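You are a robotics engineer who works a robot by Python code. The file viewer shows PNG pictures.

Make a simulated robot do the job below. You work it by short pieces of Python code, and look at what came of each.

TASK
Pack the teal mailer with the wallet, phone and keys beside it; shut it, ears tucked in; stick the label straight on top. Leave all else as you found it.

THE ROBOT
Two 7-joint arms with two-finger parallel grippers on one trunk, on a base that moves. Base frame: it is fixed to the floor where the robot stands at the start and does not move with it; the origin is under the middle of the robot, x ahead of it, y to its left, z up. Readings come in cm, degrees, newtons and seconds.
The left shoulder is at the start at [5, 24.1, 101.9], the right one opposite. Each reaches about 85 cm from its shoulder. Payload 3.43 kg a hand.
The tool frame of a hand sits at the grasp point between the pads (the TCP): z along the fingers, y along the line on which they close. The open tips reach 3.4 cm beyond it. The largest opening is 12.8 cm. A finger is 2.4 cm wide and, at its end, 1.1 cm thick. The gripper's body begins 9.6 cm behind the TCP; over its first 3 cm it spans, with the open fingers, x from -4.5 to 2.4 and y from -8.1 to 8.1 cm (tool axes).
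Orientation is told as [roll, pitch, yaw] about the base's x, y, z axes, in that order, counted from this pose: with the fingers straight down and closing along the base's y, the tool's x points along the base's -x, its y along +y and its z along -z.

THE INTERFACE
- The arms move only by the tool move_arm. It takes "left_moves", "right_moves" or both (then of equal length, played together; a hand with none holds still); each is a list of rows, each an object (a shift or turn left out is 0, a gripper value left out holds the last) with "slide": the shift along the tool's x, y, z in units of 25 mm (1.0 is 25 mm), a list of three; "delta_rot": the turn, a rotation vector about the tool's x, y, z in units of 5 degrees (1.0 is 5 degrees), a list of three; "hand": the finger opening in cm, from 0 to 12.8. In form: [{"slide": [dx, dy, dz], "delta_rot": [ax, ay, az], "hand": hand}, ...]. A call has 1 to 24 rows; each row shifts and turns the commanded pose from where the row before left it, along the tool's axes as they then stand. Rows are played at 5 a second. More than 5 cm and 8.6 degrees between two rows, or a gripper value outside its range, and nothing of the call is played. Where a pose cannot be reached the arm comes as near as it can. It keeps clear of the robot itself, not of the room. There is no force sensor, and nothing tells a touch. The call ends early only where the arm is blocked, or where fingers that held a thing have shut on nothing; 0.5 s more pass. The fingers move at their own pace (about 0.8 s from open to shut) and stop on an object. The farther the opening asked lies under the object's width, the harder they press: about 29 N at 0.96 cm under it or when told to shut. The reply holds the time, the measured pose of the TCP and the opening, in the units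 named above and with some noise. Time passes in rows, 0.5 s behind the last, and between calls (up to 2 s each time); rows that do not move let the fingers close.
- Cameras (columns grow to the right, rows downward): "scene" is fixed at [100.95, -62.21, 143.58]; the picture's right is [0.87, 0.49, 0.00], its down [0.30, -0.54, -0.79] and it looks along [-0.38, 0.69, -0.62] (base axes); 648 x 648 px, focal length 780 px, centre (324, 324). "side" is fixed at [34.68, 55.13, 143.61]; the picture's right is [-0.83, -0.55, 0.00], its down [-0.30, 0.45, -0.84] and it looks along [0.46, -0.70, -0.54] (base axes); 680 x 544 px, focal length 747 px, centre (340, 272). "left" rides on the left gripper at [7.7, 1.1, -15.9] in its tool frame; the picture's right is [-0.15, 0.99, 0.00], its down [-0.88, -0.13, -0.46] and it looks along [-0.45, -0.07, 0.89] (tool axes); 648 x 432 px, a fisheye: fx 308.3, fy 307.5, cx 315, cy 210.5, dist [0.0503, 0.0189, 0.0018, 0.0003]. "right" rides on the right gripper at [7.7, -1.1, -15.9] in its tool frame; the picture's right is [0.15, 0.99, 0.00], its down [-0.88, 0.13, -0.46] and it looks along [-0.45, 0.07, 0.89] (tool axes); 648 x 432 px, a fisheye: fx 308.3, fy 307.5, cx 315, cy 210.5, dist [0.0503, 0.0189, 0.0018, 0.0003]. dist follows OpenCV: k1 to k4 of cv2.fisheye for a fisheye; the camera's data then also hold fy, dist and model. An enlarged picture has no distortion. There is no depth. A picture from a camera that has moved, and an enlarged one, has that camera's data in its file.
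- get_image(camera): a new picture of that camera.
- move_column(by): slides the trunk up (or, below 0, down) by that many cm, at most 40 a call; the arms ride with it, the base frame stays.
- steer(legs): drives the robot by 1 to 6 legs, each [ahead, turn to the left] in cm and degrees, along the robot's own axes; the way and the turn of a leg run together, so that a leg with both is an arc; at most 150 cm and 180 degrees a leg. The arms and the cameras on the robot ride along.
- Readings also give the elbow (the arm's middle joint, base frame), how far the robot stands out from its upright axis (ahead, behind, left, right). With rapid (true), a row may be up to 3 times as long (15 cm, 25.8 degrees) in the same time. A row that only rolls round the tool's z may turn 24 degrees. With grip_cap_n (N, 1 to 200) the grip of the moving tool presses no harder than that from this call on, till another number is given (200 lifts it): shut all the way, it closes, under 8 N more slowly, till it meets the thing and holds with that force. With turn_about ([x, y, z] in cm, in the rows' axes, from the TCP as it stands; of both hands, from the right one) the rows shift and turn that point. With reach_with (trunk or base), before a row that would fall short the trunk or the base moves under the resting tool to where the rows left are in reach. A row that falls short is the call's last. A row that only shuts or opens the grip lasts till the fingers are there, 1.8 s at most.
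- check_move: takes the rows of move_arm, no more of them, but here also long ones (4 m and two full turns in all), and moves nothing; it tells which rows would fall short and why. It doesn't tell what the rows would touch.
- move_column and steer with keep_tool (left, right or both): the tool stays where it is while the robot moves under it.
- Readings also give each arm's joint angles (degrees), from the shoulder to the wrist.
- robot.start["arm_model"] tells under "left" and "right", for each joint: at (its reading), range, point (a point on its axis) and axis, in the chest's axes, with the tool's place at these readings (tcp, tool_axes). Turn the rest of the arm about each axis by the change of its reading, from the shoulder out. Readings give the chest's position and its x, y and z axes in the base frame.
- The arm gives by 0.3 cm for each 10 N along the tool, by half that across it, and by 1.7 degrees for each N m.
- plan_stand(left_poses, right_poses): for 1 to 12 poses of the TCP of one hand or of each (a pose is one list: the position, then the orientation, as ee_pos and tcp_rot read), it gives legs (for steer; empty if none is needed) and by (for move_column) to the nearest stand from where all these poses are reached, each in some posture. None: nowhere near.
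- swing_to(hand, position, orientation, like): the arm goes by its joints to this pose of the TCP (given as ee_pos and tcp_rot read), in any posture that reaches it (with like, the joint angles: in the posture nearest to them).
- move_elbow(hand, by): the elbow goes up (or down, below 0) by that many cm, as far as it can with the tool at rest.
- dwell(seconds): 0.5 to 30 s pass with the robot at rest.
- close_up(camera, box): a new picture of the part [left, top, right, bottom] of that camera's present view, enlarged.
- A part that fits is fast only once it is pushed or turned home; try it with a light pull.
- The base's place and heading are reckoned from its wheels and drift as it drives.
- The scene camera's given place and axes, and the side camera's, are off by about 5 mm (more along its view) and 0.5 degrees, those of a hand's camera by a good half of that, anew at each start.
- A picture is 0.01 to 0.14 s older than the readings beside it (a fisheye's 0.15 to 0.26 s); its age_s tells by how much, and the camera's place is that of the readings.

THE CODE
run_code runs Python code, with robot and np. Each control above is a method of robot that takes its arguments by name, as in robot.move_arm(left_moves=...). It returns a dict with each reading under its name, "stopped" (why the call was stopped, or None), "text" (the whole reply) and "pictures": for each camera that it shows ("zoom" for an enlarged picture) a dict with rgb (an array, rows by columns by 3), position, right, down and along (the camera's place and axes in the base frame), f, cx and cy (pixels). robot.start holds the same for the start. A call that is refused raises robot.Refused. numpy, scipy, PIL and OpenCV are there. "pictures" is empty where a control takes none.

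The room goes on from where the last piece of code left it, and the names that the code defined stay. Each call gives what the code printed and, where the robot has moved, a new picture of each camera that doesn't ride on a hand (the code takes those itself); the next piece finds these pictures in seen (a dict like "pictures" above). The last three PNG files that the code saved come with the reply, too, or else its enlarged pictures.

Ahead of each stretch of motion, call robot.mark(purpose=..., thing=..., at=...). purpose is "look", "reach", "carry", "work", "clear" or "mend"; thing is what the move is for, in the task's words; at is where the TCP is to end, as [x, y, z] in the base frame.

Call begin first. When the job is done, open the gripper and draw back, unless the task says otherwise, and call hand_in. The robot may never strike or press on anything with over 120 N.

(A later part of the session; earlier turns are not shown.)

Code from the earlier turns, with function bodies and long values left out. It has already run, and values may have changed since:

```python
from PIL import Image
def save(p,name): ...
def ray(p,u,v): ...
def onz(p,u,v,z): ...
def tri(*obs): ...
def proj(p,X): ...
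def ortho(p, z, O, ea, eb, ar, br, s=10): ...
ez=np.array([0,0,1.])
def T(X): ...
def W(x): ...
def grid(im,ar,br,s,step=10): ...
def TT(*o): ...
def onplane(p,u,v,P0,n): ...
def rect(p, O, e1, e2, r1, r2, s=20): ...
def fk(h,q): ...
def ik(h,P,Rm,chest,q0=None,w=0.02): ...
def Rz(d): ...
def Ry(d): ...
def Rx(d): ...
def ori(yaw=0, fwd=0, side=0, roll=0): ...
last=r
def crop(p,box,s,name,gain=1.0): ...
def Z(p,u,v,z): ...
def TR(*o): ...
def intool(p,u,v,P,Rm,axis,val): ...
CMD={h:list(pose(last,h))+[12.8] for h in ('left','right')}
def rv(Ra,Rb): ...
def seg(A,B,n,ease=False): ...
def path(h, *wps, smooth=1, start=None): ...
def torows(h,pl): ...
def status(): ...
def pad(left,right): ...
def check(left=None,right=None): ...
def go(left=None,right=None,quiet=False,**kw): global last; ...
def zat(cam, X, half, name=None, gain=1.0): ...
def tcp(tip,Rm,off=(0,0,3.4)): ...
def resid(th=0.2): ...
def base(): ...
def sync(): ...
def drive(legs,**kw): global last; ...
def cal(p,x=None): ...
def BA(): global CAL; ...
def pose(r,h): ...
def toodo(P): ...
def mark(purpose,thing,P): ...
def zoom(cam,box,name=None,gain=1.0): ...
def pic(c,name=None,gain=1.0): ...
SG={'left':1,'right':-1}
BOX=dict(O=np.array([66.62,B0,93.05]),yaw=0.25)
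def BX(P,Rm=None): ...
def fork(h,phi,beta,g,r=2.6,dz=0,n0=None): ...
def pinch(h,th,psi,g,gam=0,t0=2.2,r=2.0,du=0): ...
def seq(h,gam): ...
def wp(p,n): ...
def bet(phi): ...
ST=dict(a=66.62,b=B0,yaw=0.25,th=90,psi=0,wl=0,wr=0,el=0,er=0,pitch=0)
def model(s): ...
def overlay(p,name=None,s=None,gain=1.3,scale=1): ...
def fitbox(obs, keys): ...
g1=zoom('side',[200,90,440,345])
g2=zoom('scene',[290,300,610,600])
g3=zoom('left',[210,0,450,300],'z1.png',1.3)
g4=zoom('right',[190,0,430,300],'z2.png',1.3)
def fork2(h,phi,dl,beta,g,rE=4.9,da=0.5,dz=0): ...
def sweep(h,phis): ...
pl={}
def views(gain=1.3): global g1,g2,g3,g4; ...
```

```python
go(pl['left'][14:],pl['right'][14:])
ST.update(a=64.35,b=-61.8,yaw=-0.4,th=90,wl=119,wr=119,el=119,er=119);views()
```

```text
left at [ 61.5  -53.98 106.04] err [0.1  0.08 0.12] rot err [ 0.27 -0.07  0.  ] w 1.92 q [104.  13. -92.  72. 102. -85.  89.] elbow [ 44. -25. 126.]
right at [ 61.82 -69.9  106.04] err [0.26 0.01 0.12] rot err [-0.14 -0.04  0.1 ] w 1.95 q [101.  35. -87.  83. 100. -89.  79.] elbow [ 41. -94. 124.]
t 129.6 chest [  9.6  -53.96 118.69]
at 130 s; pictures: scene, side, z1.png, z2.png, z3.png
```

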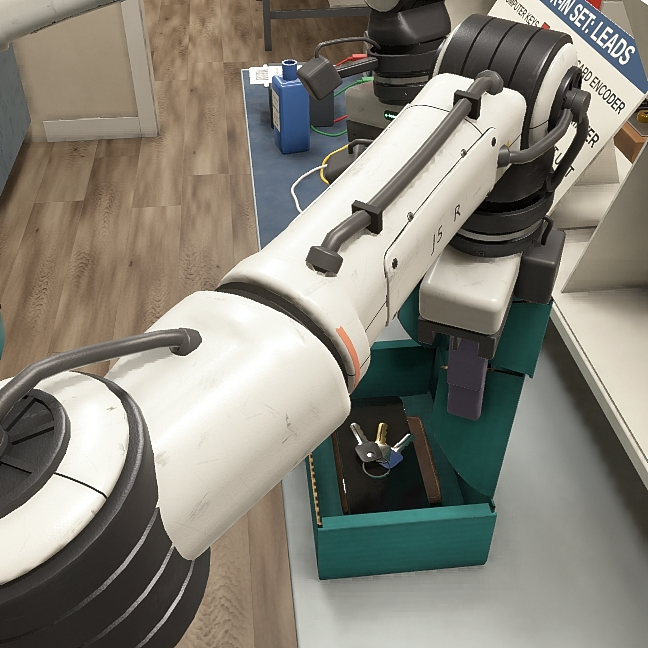

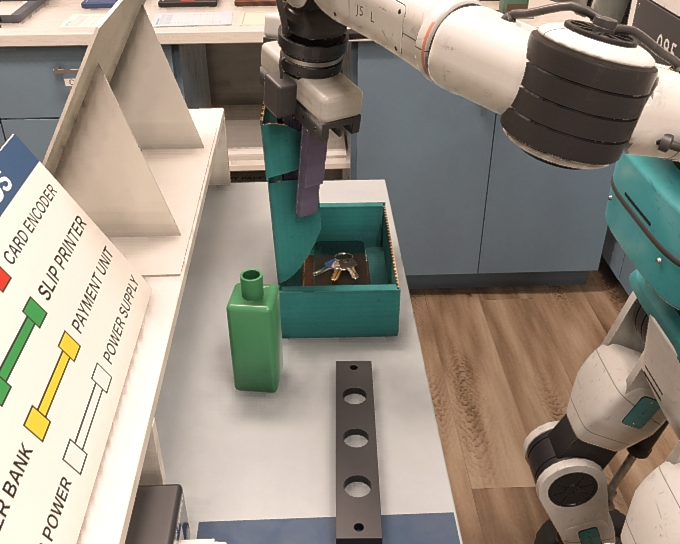

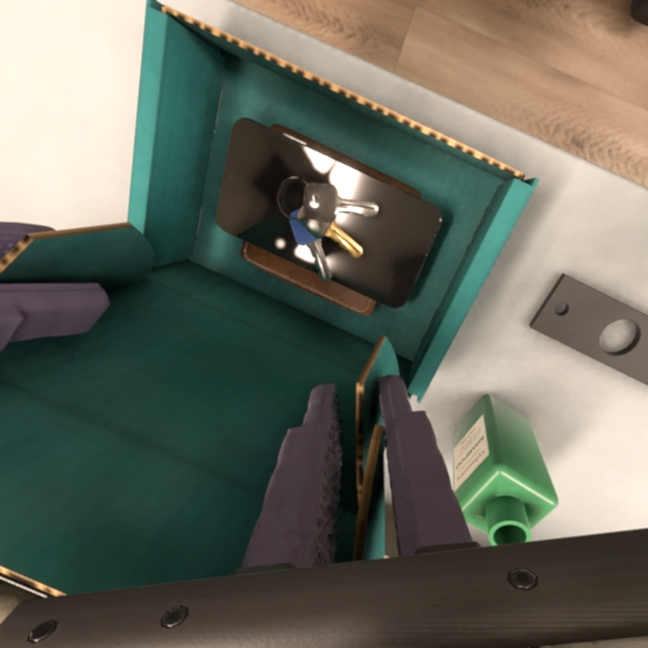

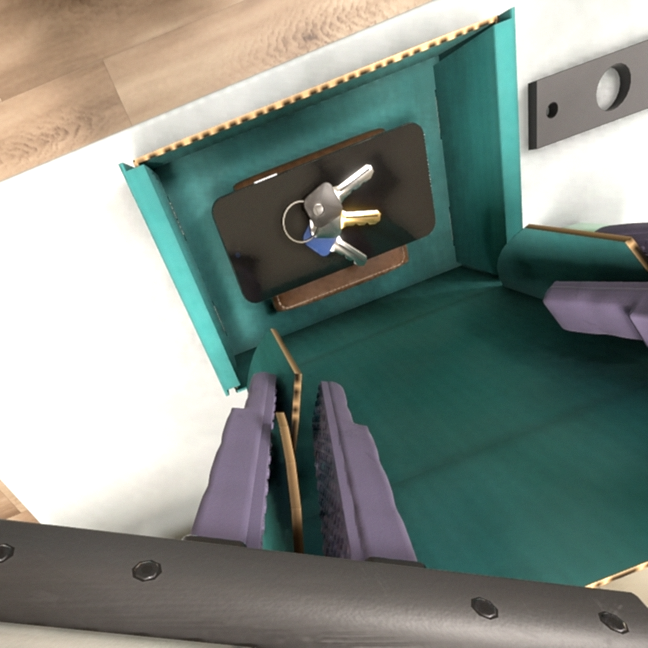

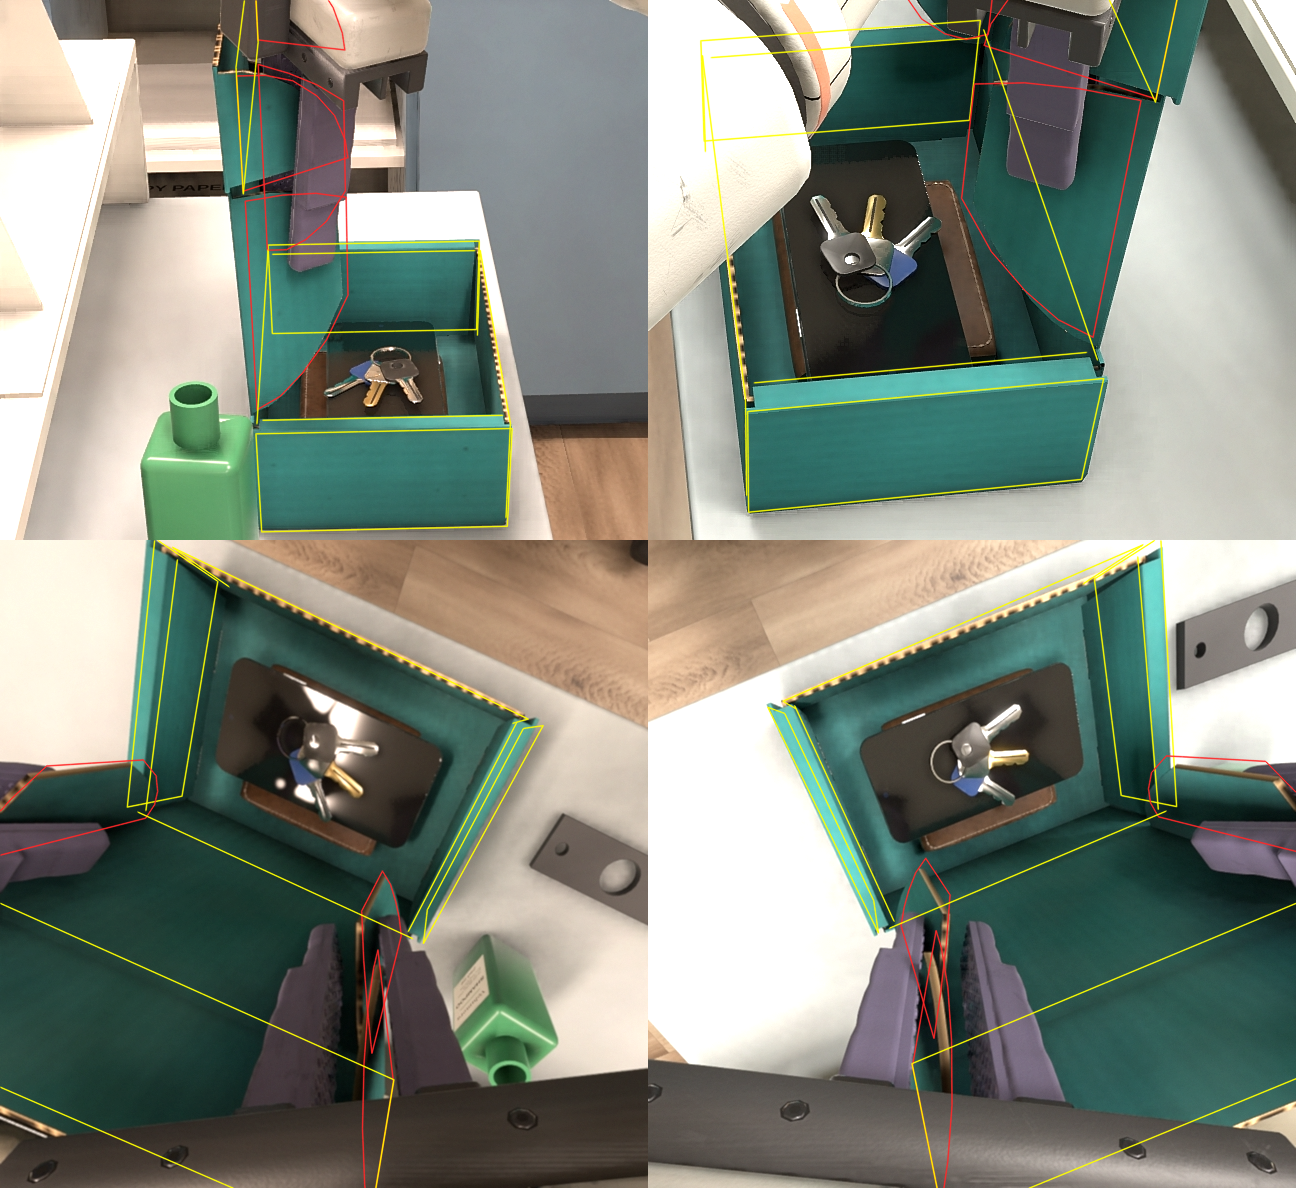

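```python
fitbox([(g3,539,180,'sidel',0),(g3,420,398,'sidel',1),(g4,118,165,'sider',0),(g4,226,395,'sider',1),(g4,514,8,'sidel',0),
(g3,384,337,'wingl',4),(g3,359,384,'wingl',5),(g3,131,225,'wingr',4),(g3,30,235,'wingr',5),(g3,379,427,'earl',1),(g4,273,329,'wingr',4),(g4,298,374,'wingr',5),(g4,527,226,'wingl',4),(g4,630,240,'wingl',5),(g4,281,412,'earr',1),(g1,230,192,'earl',0),(g2,526,103,'earr',0),(g1,216,65,'flap',1)],['a','b','yaw','th','psi','wl','wr','el','er'])
BOX.update(O=np.array([ST['a'],ST['b'],93.05]),yaw=ST['yaw'])
pl={h:path(h,wp(fork2(h,101,0,6,2.2,rE=4.9,da=0.1),3),wp([*BX([-3.5,SG[h]*10.3,12.75],ori(0,0)),3.4],3),smooth=1) for h in SG}
mark('work',"teal mailer's side wings and ears",pl['right'][-1][0])
go(pl['left'],pl['right'])
ST.update(wl=90,wr=90,el=90,er=90);views()
```

```text
{'a': 64.44, 'b': -62.0, 'yaw': -0.86, 'th': 93.06, 'psi': 3.09, 'wl': 115.09, 'wr': 116.37, 'el': 113.77, 'er': 115.64, 'pitch': 0} res [0.55 0.43 0.16 0.15 0.59 0.12 0.18 0.24 0.08 0.08 0.14 0.04 0.39 0.28
 0.05 0.32 1.88 0.05]
left at [ 61.17 -51.6  105.7 ] err [ 0.08  0.04 -0.1 ] rot err [0.   0.1  0.08] w 3.46 q [103.   8. -92.  62. 102. -96.  54.] elbow [ 45. -27. 126.]
right at [ 60.83 -72.29 105.87] err [ 0.05 -0.05  0.07] rot err [-0.1   0.1   0.18] w 3.47 q [102.  31. -90.  78.  99. -99.  50.] elbow [ 42. -92. 125.]
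t 131.2 chest [  9.63 -53.97 118.69]
at 131 s; pictures: scene, side, z1.png, z2.png, z3.png
```

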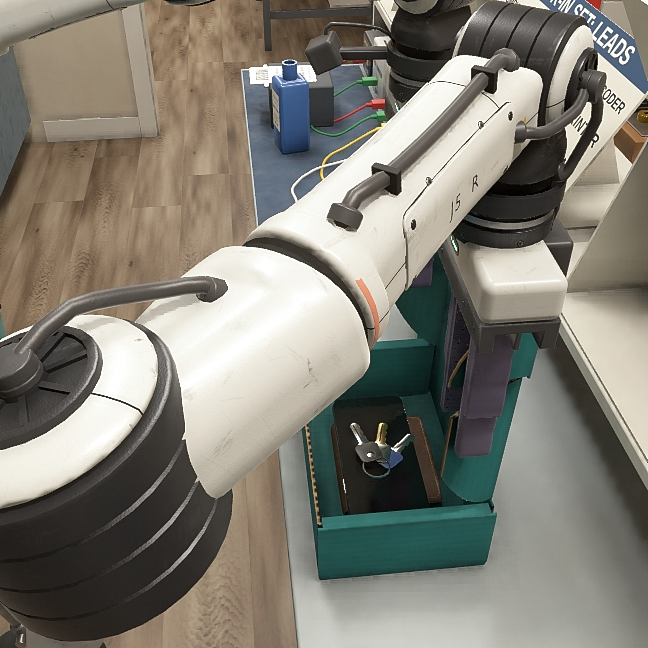

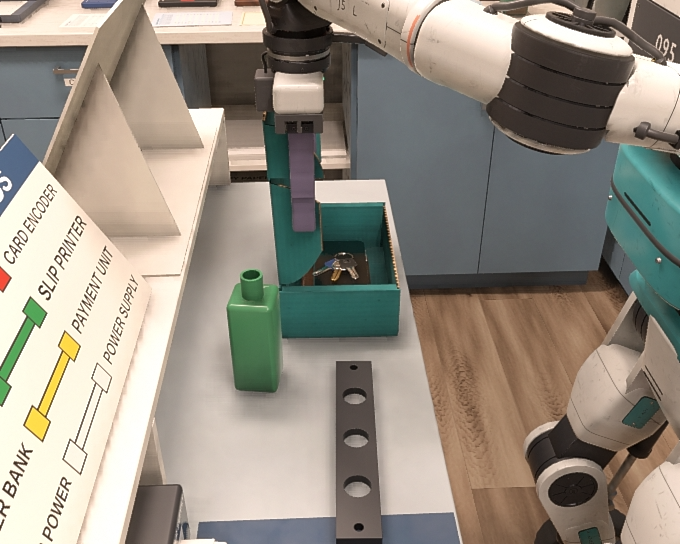

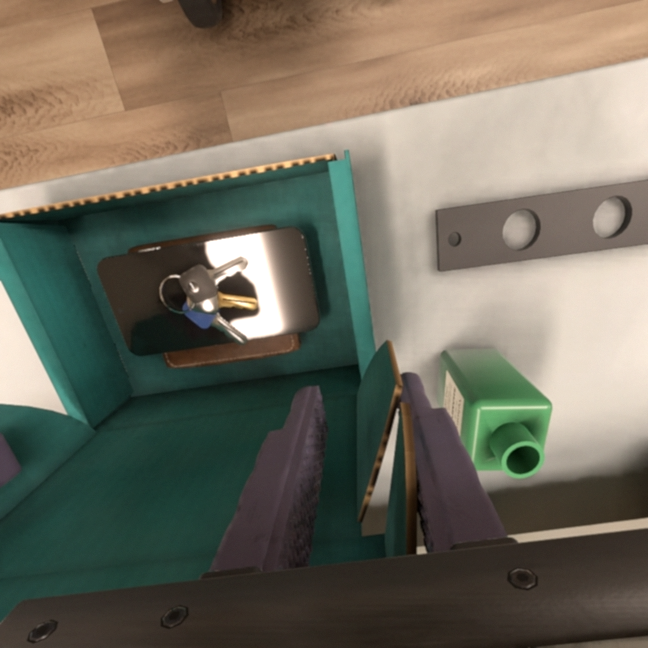

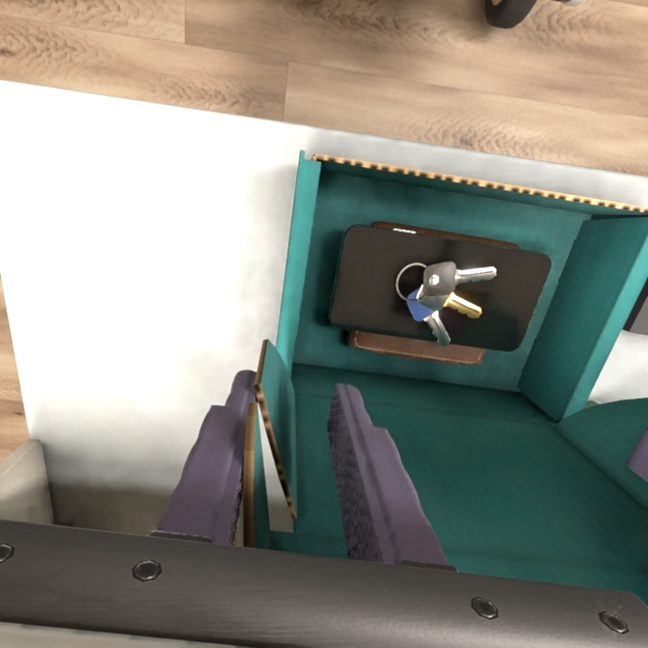

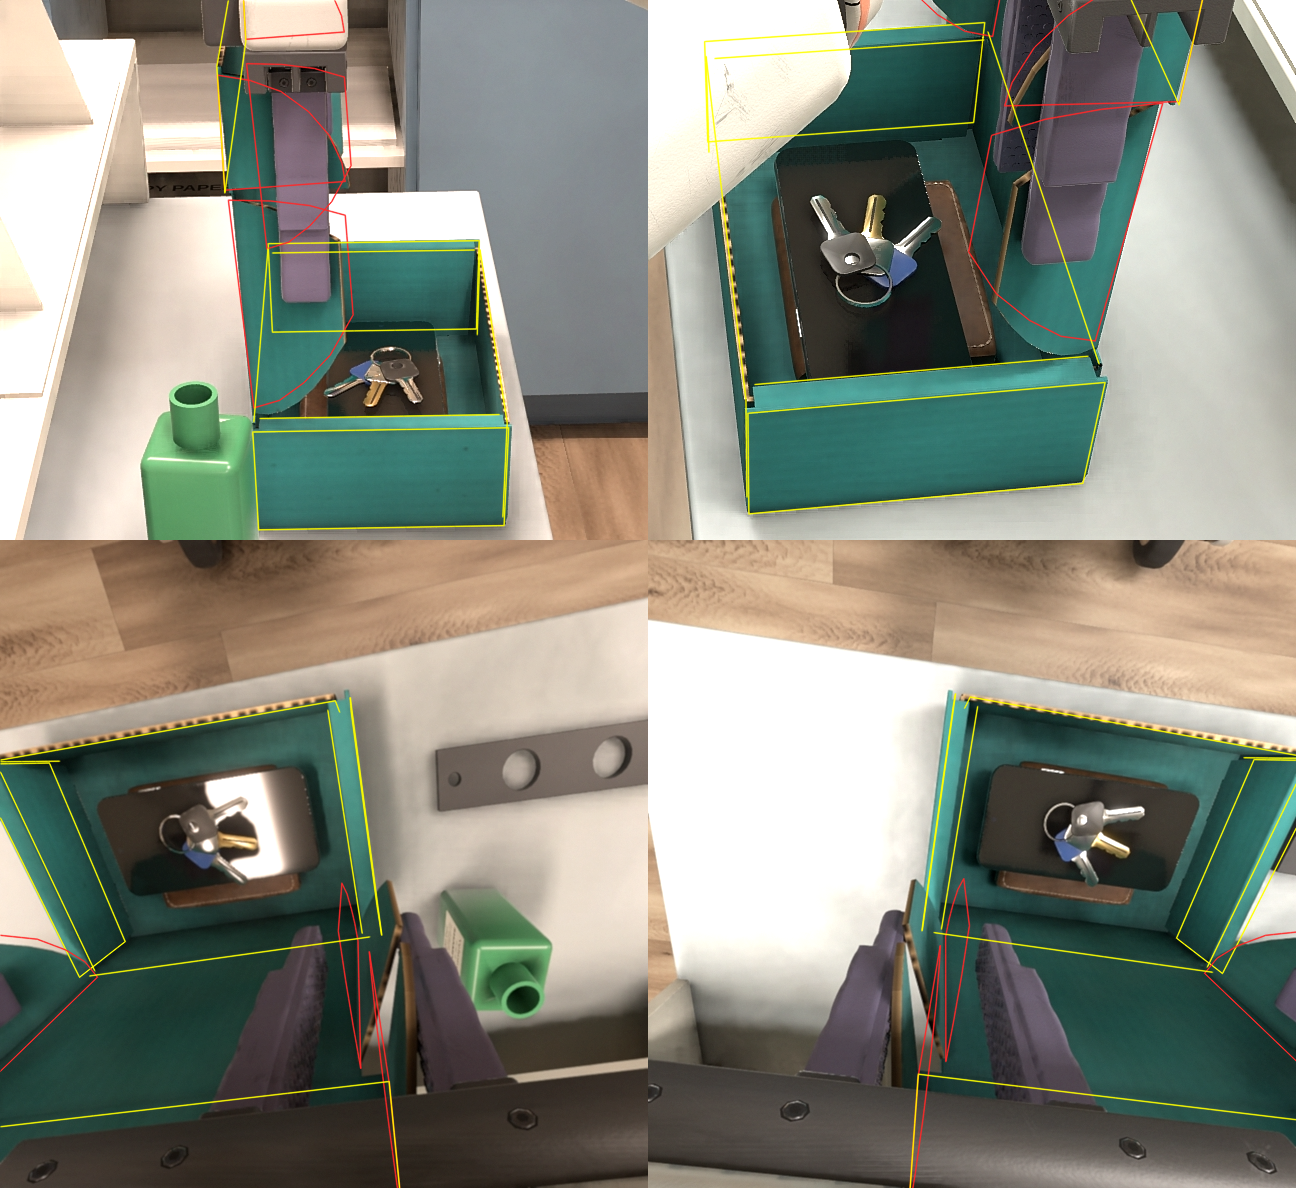

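```python
fitbox([(g3,349,150,'sidel',0),(g4,301,151,'sider',0),(g1,511,425,'sidel',0),(g1,509,521,'sidel',3),(g1,260,528,'sidel',2),(g2,100,513,'sider',3),(g2,440,483,'sider',2),(g2,459,378,'sider',1),
(g3,389,341,'wingl',4),(g3,400,386,'wingl',5),(g4,265,340,'wingr',4),(g4,258,386,'wingr',5),(g3,360,522,'wingl',8),(g4,295,519,'wingr',8),(g3,405,404,'earl',1),(g4,251,402,'earr',1),(g1,230,192,'earl',0),(g2,526,103,'earr',0),(g1,348,188,'earl',1),(g2,361,123,'earr',1)],['a','b','yaw','th','psi','wl','wr','el','er'])
BOX.update(O=np.array([ST['a'],ST['b'],93.05]),yaw=ST['yaw'])
def forkT(h,th,gam,phi=101,beta=6,g=2.2,dz=1.6,rE=4.7):
    P,Rm,g=fork2(h,phi,0,beta,g,rE=rE,da=0,dz=dz)
    Rb=Rz(BOX['yaw']);Q=Rb@Ry(-(90-th))@Rb.T;tip=BOX['O']+Q@(P+3.4*Rm[:,2]-BOX['O']);Rm=Rb@Ry(gam)@Rb.T@Q@Rm
    return [tcp(tip,Rm),Rm,g]
pl={h:path(h,wp(forkT(h,91,0),4),smooth=0)+[forkT(h,t,min(8,(90-t)*0.4)) for t in np.linspace(87,55,9)] for h in SG}
check(pl['left'],pl['right'])
mark('work',"teal mailer's lid",pl['right'][-1][0])
go(pl['left'],pl['right'])
ST.update(th=55,psi=0,wl=92,wr=92,el=101,er=101);views()
```

```text
{'a': 64.34, 'b': -61.92, 'yaw': -0.3, 'th': 92.47, 'psi': -0.39, 'wl': 66.1, 'wr': 65.01, 'el': 78.35, 'er': 79.9, 'pitch': 0} res [0.21 0.36 0.1  0.22 0.15 2.48 2.42 2.39 0.07 0.04 0.06 0.05 0.04 0.21
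 0.04 0.33 0.11 1.82 0.1  1.74]
left 13 rows; max step 1.02 4.0
right 13 rows; max step 1.02 4.0
every row is in reach
left at [ 53.85 -52.91 103.2 ] err [-0.07 -0.03 -0.04] rot err [-0.12 -0.06  0.24] w 2.23 q [108.  23. -98. 114.  76. -76. 104.] elbow [ 42. -20. 127.]
right at [ 53.82 -70.97 103.31] err [ 0.   -0.1   0.07] rot err [-0.14 -0.    0.15] w 2.17 q [101.  51. -91. 126.  74. -80.  88.] elbow [  36. -101.  123.]
t 134.3 chest [  9.63 -53.96 118.7 ]
at 134 s; pictures: scene, side, z1.png, z2.png, z3.png
```

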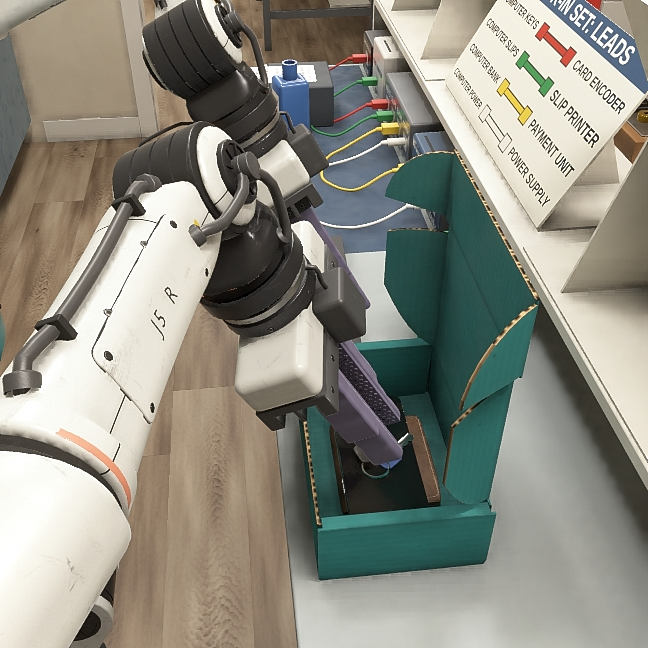

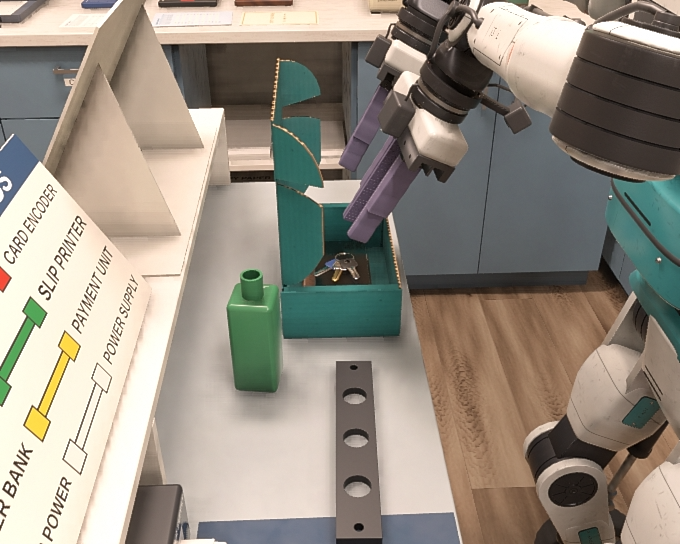

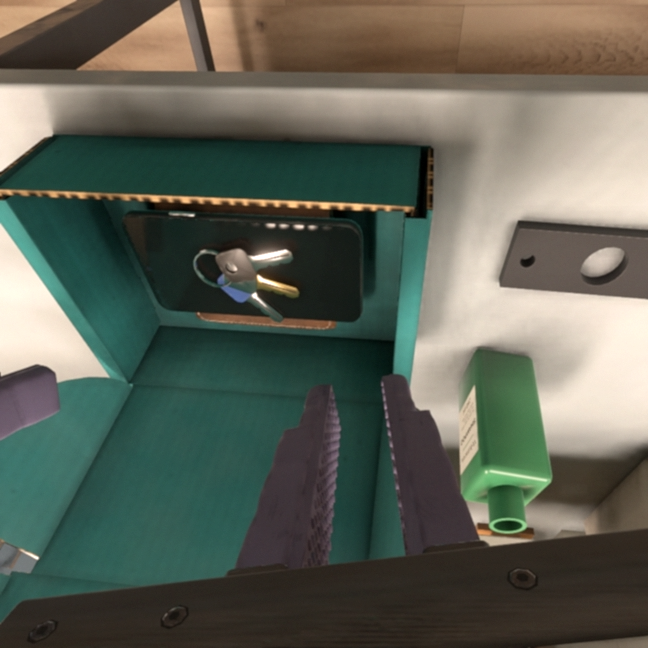

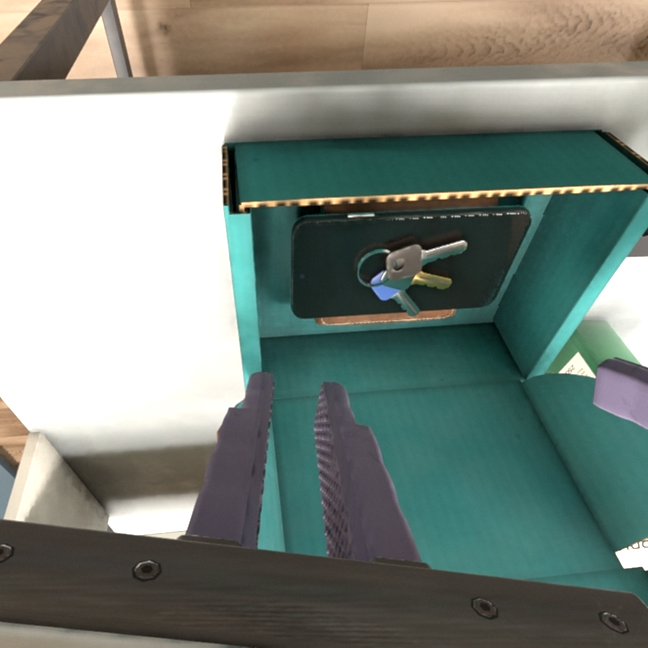

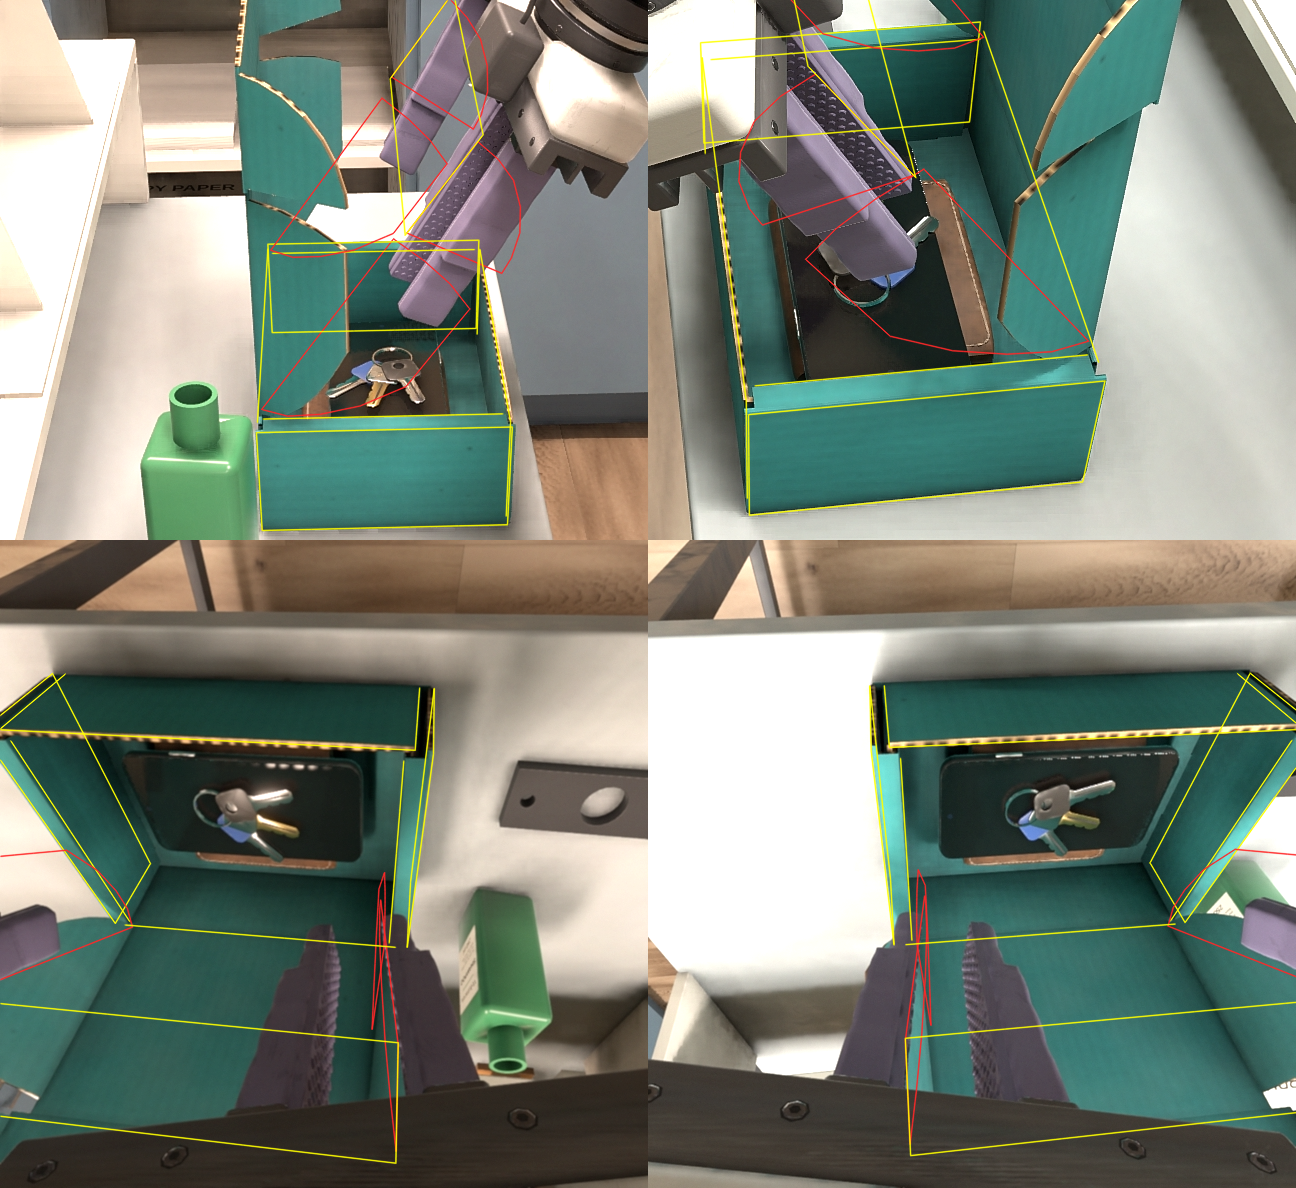

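```python
save(g1,'z1.png');g5=zoom('scene',[360,135,570,400],'z2.png',1.3)
ST.update(th=90,wl=58,wr=58,el=58,er=58)
fitbox([(g3,433,211,'sidel',0),(g4,223,205,'sider',0),(g3,433,146,'sidel',3),(g4,223,144,'sider',3),(g3,52,135,'sider',3),(g4,599,130,'sidel',3),(g1,513,425,'sidel',0),(g1,511,521,'sidel',3),(g2,100,567,'sider',3),(g2,436,536,'sider',2),
(g1,345,207,'earl',1),(g1,346,250,'wingl',5),(g1,341,61,'wingr',5),(g1,336,11,'earr',1),(g1,247,193,'earl',0),(g1,238,66,'flap',1),(g2,510,157,'earr',0),(g2,387,222,'earr',1),(g2,369,257,'wingr',5),(g2,353,372,'wingr',4)],['a','b','yaw','th','psi','wl','wr','el','er'])
Image.fromarray(np.hstack([overlay(g1)[:540,:648],overlay(g5)[:540]])).save('z3.png')
```

```text
{'a': 64.29, 'b': -61.88, 'yaw': 0.04, 'th': 89.97, 'psi': -1.48, 'wl': 56.79, 'wr': 58.91, 'el': 55.82, 'er': 57.26, 'pitch': 0} res [0.03 0.32 0.04 0.2  0.15 0.28 0.08 0.2  0.13 0.11 0.11 0.02 0.15 0.21
 0.17 0.15 0.11 0.09 0.01 0.04]
at 134 s; pictures: z1.png, z2.png, z3.png
```

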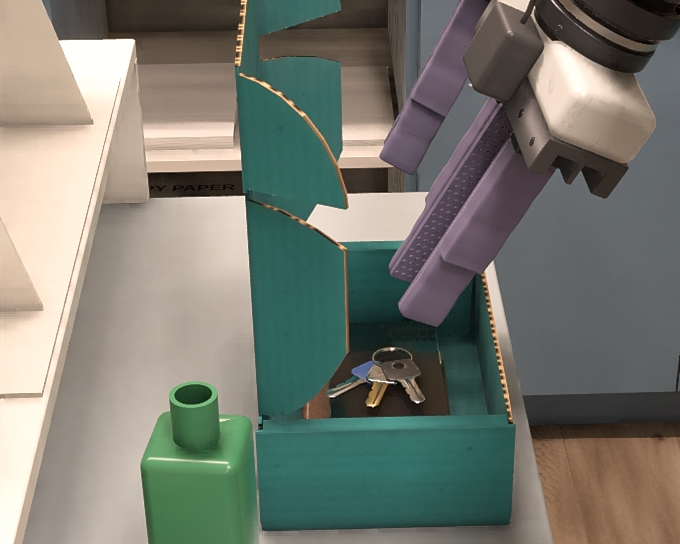

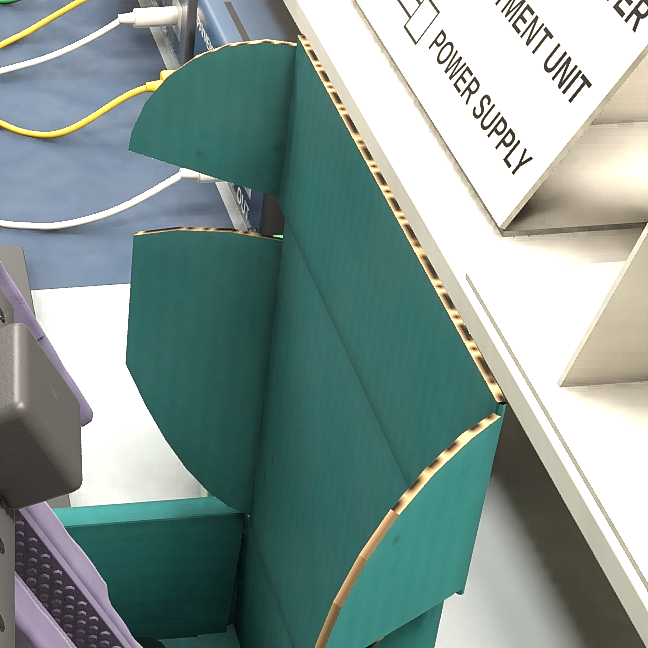

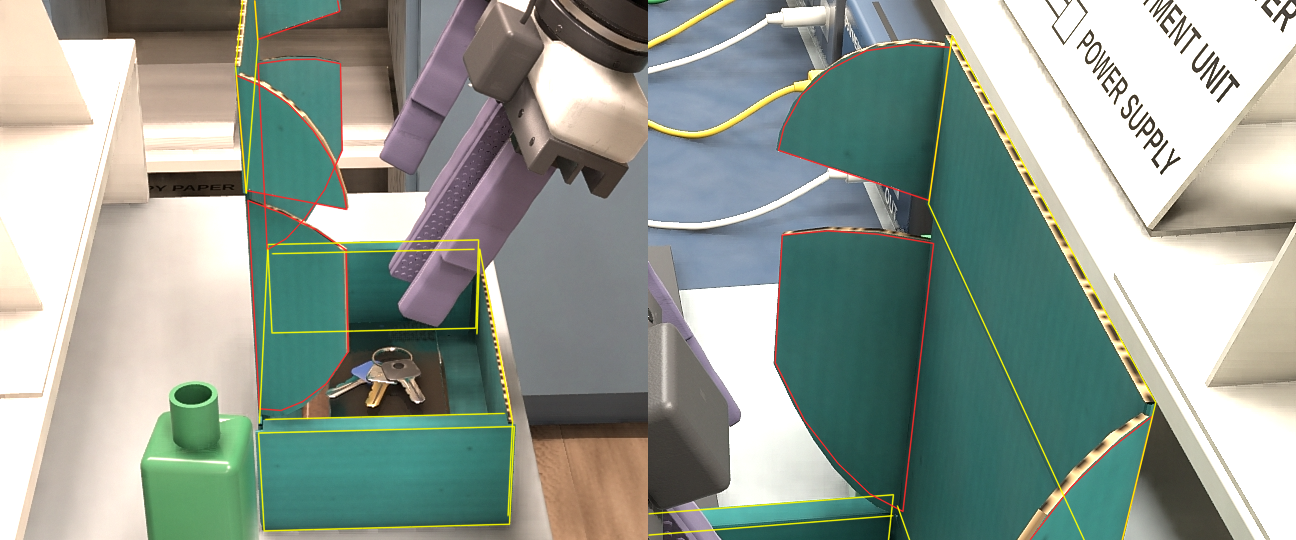

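```python
BOX.update(O=np.array([ST['a'],ST['b'],93.05]),yaw=ST['yaw'])
def fork3(h,phi,phih,g,r0,s,n0):
    # near edge of the fingers at r0 along angle phi; n0: offset of the gap's middle along the hand's normal; s: tip height over the hinge
    sg=SG[h];f=np.radians(phi);fh=np.radians(phih)
    D=lambda f:np.array([-np.sin(f),sg*np.cos(f),0]);N=lambda f:np.array([np.cos(f),sg*np.sin(f),0])
    d=D(fh);z=-ez;P=np.array([0,sg*10.83,s+3.4])+r0*D(f)+1.2*d+n0*N(fh)
    return [*BX(P,np.stack([d,np.cross(z,d),z],1)),g]
pl={h:path(h,wp(fork3(h,57,60,2.2,7.8,15,0),9),wp(fork3(h,54,53,2.2,3.2,15,0.2),4),wp(fork3(h,28,50,2.2,2.0,14.3,0.95),3),smooth=1) for h in SG}
check(pl['left'],pl['right'])
mark('mend',"teal mailer's ears",pl['right'][-1][0])
go(pl['left'],pl['right'])
ST.update(el=30,er=30);views()
```

```text
left 16 rows; max step 1.22 5.37
right 16 rows; max step 1.22 5.42
every row is in reach
left at [ 63.   -47.77 110.74] err [-0.03  0.02 -0.01] rot err [-0.05 -0.22  0.08] w 2.23 q [ 108.   10.  -91.   56.  103. -101.    8.] elbow [ 44. -26. 128.]
right at [ 63.11 -76.16 110.79] err [ 0.06 -0.19  0.04] rot err [0.15 0.13 0.08] w 2.17 q [ 106.   30.  -88.   67.  100. -105.   -1.] elbow [ 42. -92. 126.]
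t 137.9 chest [  9.62 -53.96 118.65]
at 138 s; pictures: scene, side, z1.png, z2.png, z3.png
```

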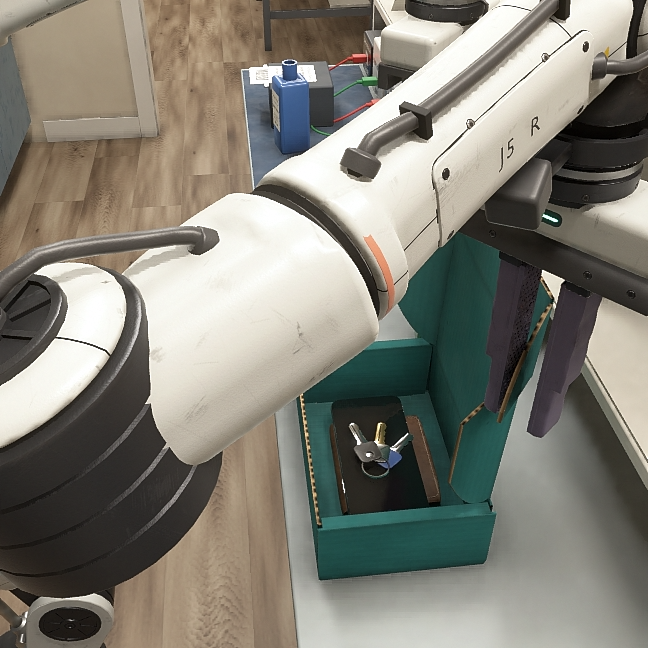

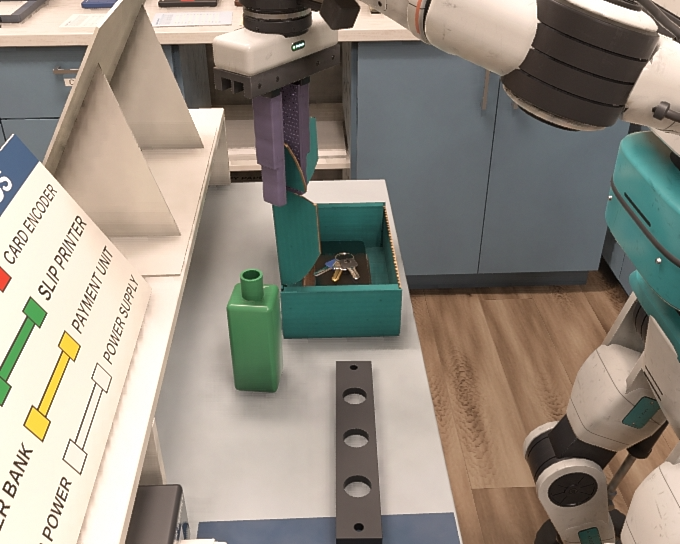

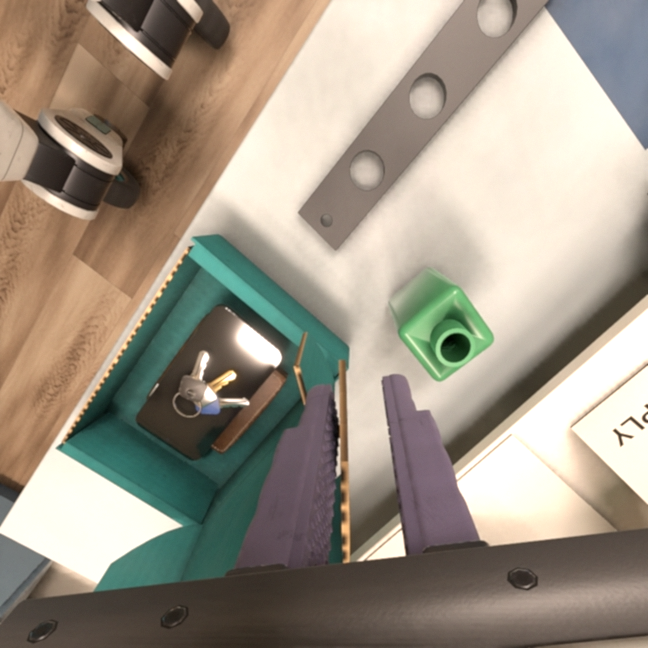

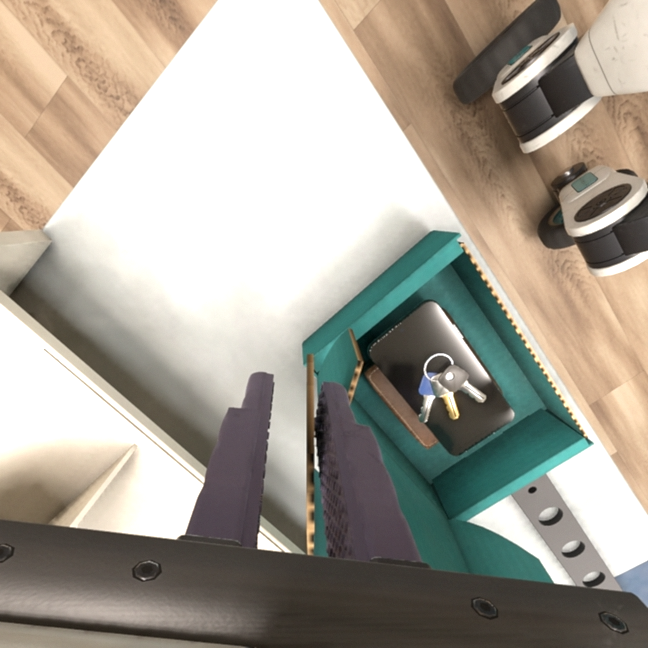

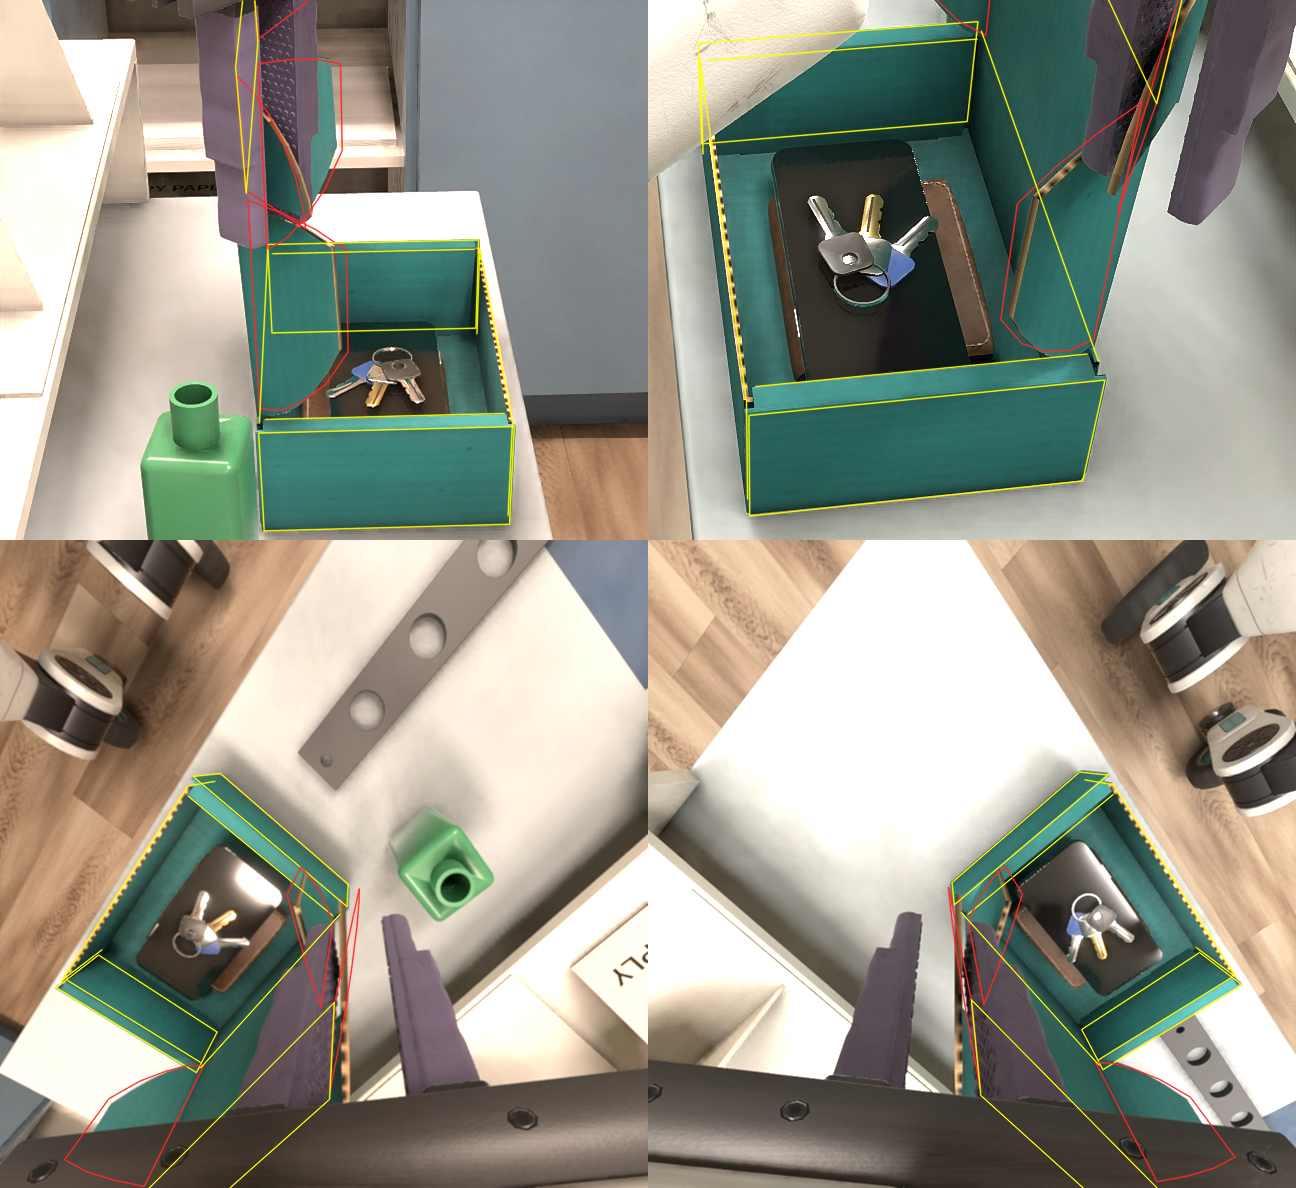

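```python
fitbox([(g3,305,333,'wingl',4),(g3,296,371,'wingl',5),(g3,341,360,'earl',1),(g4,351,329,'wingr',4),(g4,361,364,'wingr',5),(g4,311,355,'earr',1),(g1,334,245,'wingl',5),(g1,340,350,'wingl',4),(g1,310,216,'earl',1),(g2,389,251,'wingr',5),(g2,364,371,'wingr',4),(g2,464,246,'earr',1)],['th','psi','wl','wr','el','er'])
def inlid(X,th=None):
    t=np.radians(ST['th'] if th is None else th);Y=Rz(-ST['yaw'])@(np.array(X)-[ST['a'],ST['b'],93.05])
    return np.array([Y@[-np.cos(t),0,np.sin(t)],Y[1],Y@[-np.sin(t),0,-np.cos(t)]])
def wingclear(h,P,Rm,g):
    sg=SG[h];w=np.radians(ST['w'+h[0]]);out=[]
    for x in (-1.2,1.2):
        s,u,m=inlid(P+Rm@[x,-sg*(g/2+1.1),4.3]);out.append(round((sg*u-9.65)*np.sin(w)-m*np.cos(w)-0.15,2))
    return out
for h in SG: print(h,wingclear(h,*pose(last,h),2.2),wingclear(h,*fork3(h,20,42,2.2,2.6,14.3,0.95)))
```

```text
{'a': 64.29, 'b': -61.88, 'yaw': 0.04, 'th': 93.13, 'psi': -1.34, 'wl': 56.84, 'wr': 57.73, 'el': 42.79, 'er': 40.07, 'pitch': 0} res [0.13 0.34 0.02 0.07 0.07 0.12 0.08 0.17 0.03 0.1  0.07 0.03]
left [np.float64(0.17), np.float64(0.45)] [np.float64(0.79), np.float64(1.41)]
right [np.float64(0.38), np.float64(0.71)] [np.float64(0.85), np.float64(1.5)]
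at 138 s; pictures: none, as the robot has not moved
```

```python
pl={h:path(h,wp(fork3(h,24,45,2.2,2.3,13.6,0.95),2),wp(fork3(h,25,46,2.2,2.3,11.3,0.95),3),smooth=0)+[fork3(h,p,np.interp(p,[25,70,90],[46,72,90]),1.4,np.interp(p,[25,70],[2.3,1.8]),11.3,np.interp(p,[25,45,80,90],[0.9,0.55,0.5,0.15])) for p in np.linspace(32,90,9)] for h in SG}
check(pl['left'],pl['right'])
mark('work',"teal mailer's ears and side wings",pl['right'][-1][0])
go(pl['left'],pl['right'])
ST.update(th=90,psi=0,wl=95,wr=95,el=80,er=80);views()
```

```text
left 14 rows; max step 0.77 6.53
right 14 rows; max step 0.77 6.53
every row is in reach
left at [ 61.3  -50.81 107.64] err [ 0.02  0.09 -0.11] rot err [0.3  0.1  0.38] w 1.33 q [107.   8. -95.  62. 106. -96.  53.] elbow [ 44. -27. 128.]
right at [ 61.31 -73.04 107.82] err [ 0.01 -0.17  0.07] rot err [-0.3  -0.    0.18] w 1.33 q [ 106.   30.  -92.   76.  102. -100.   46.] elbow [ 42. -92. 126.]
t 141.2 chest [  9.73 -54.14 118.6 ]
at 141 s; pictures: scene, side, z1.png, z2.png, z3.png
```

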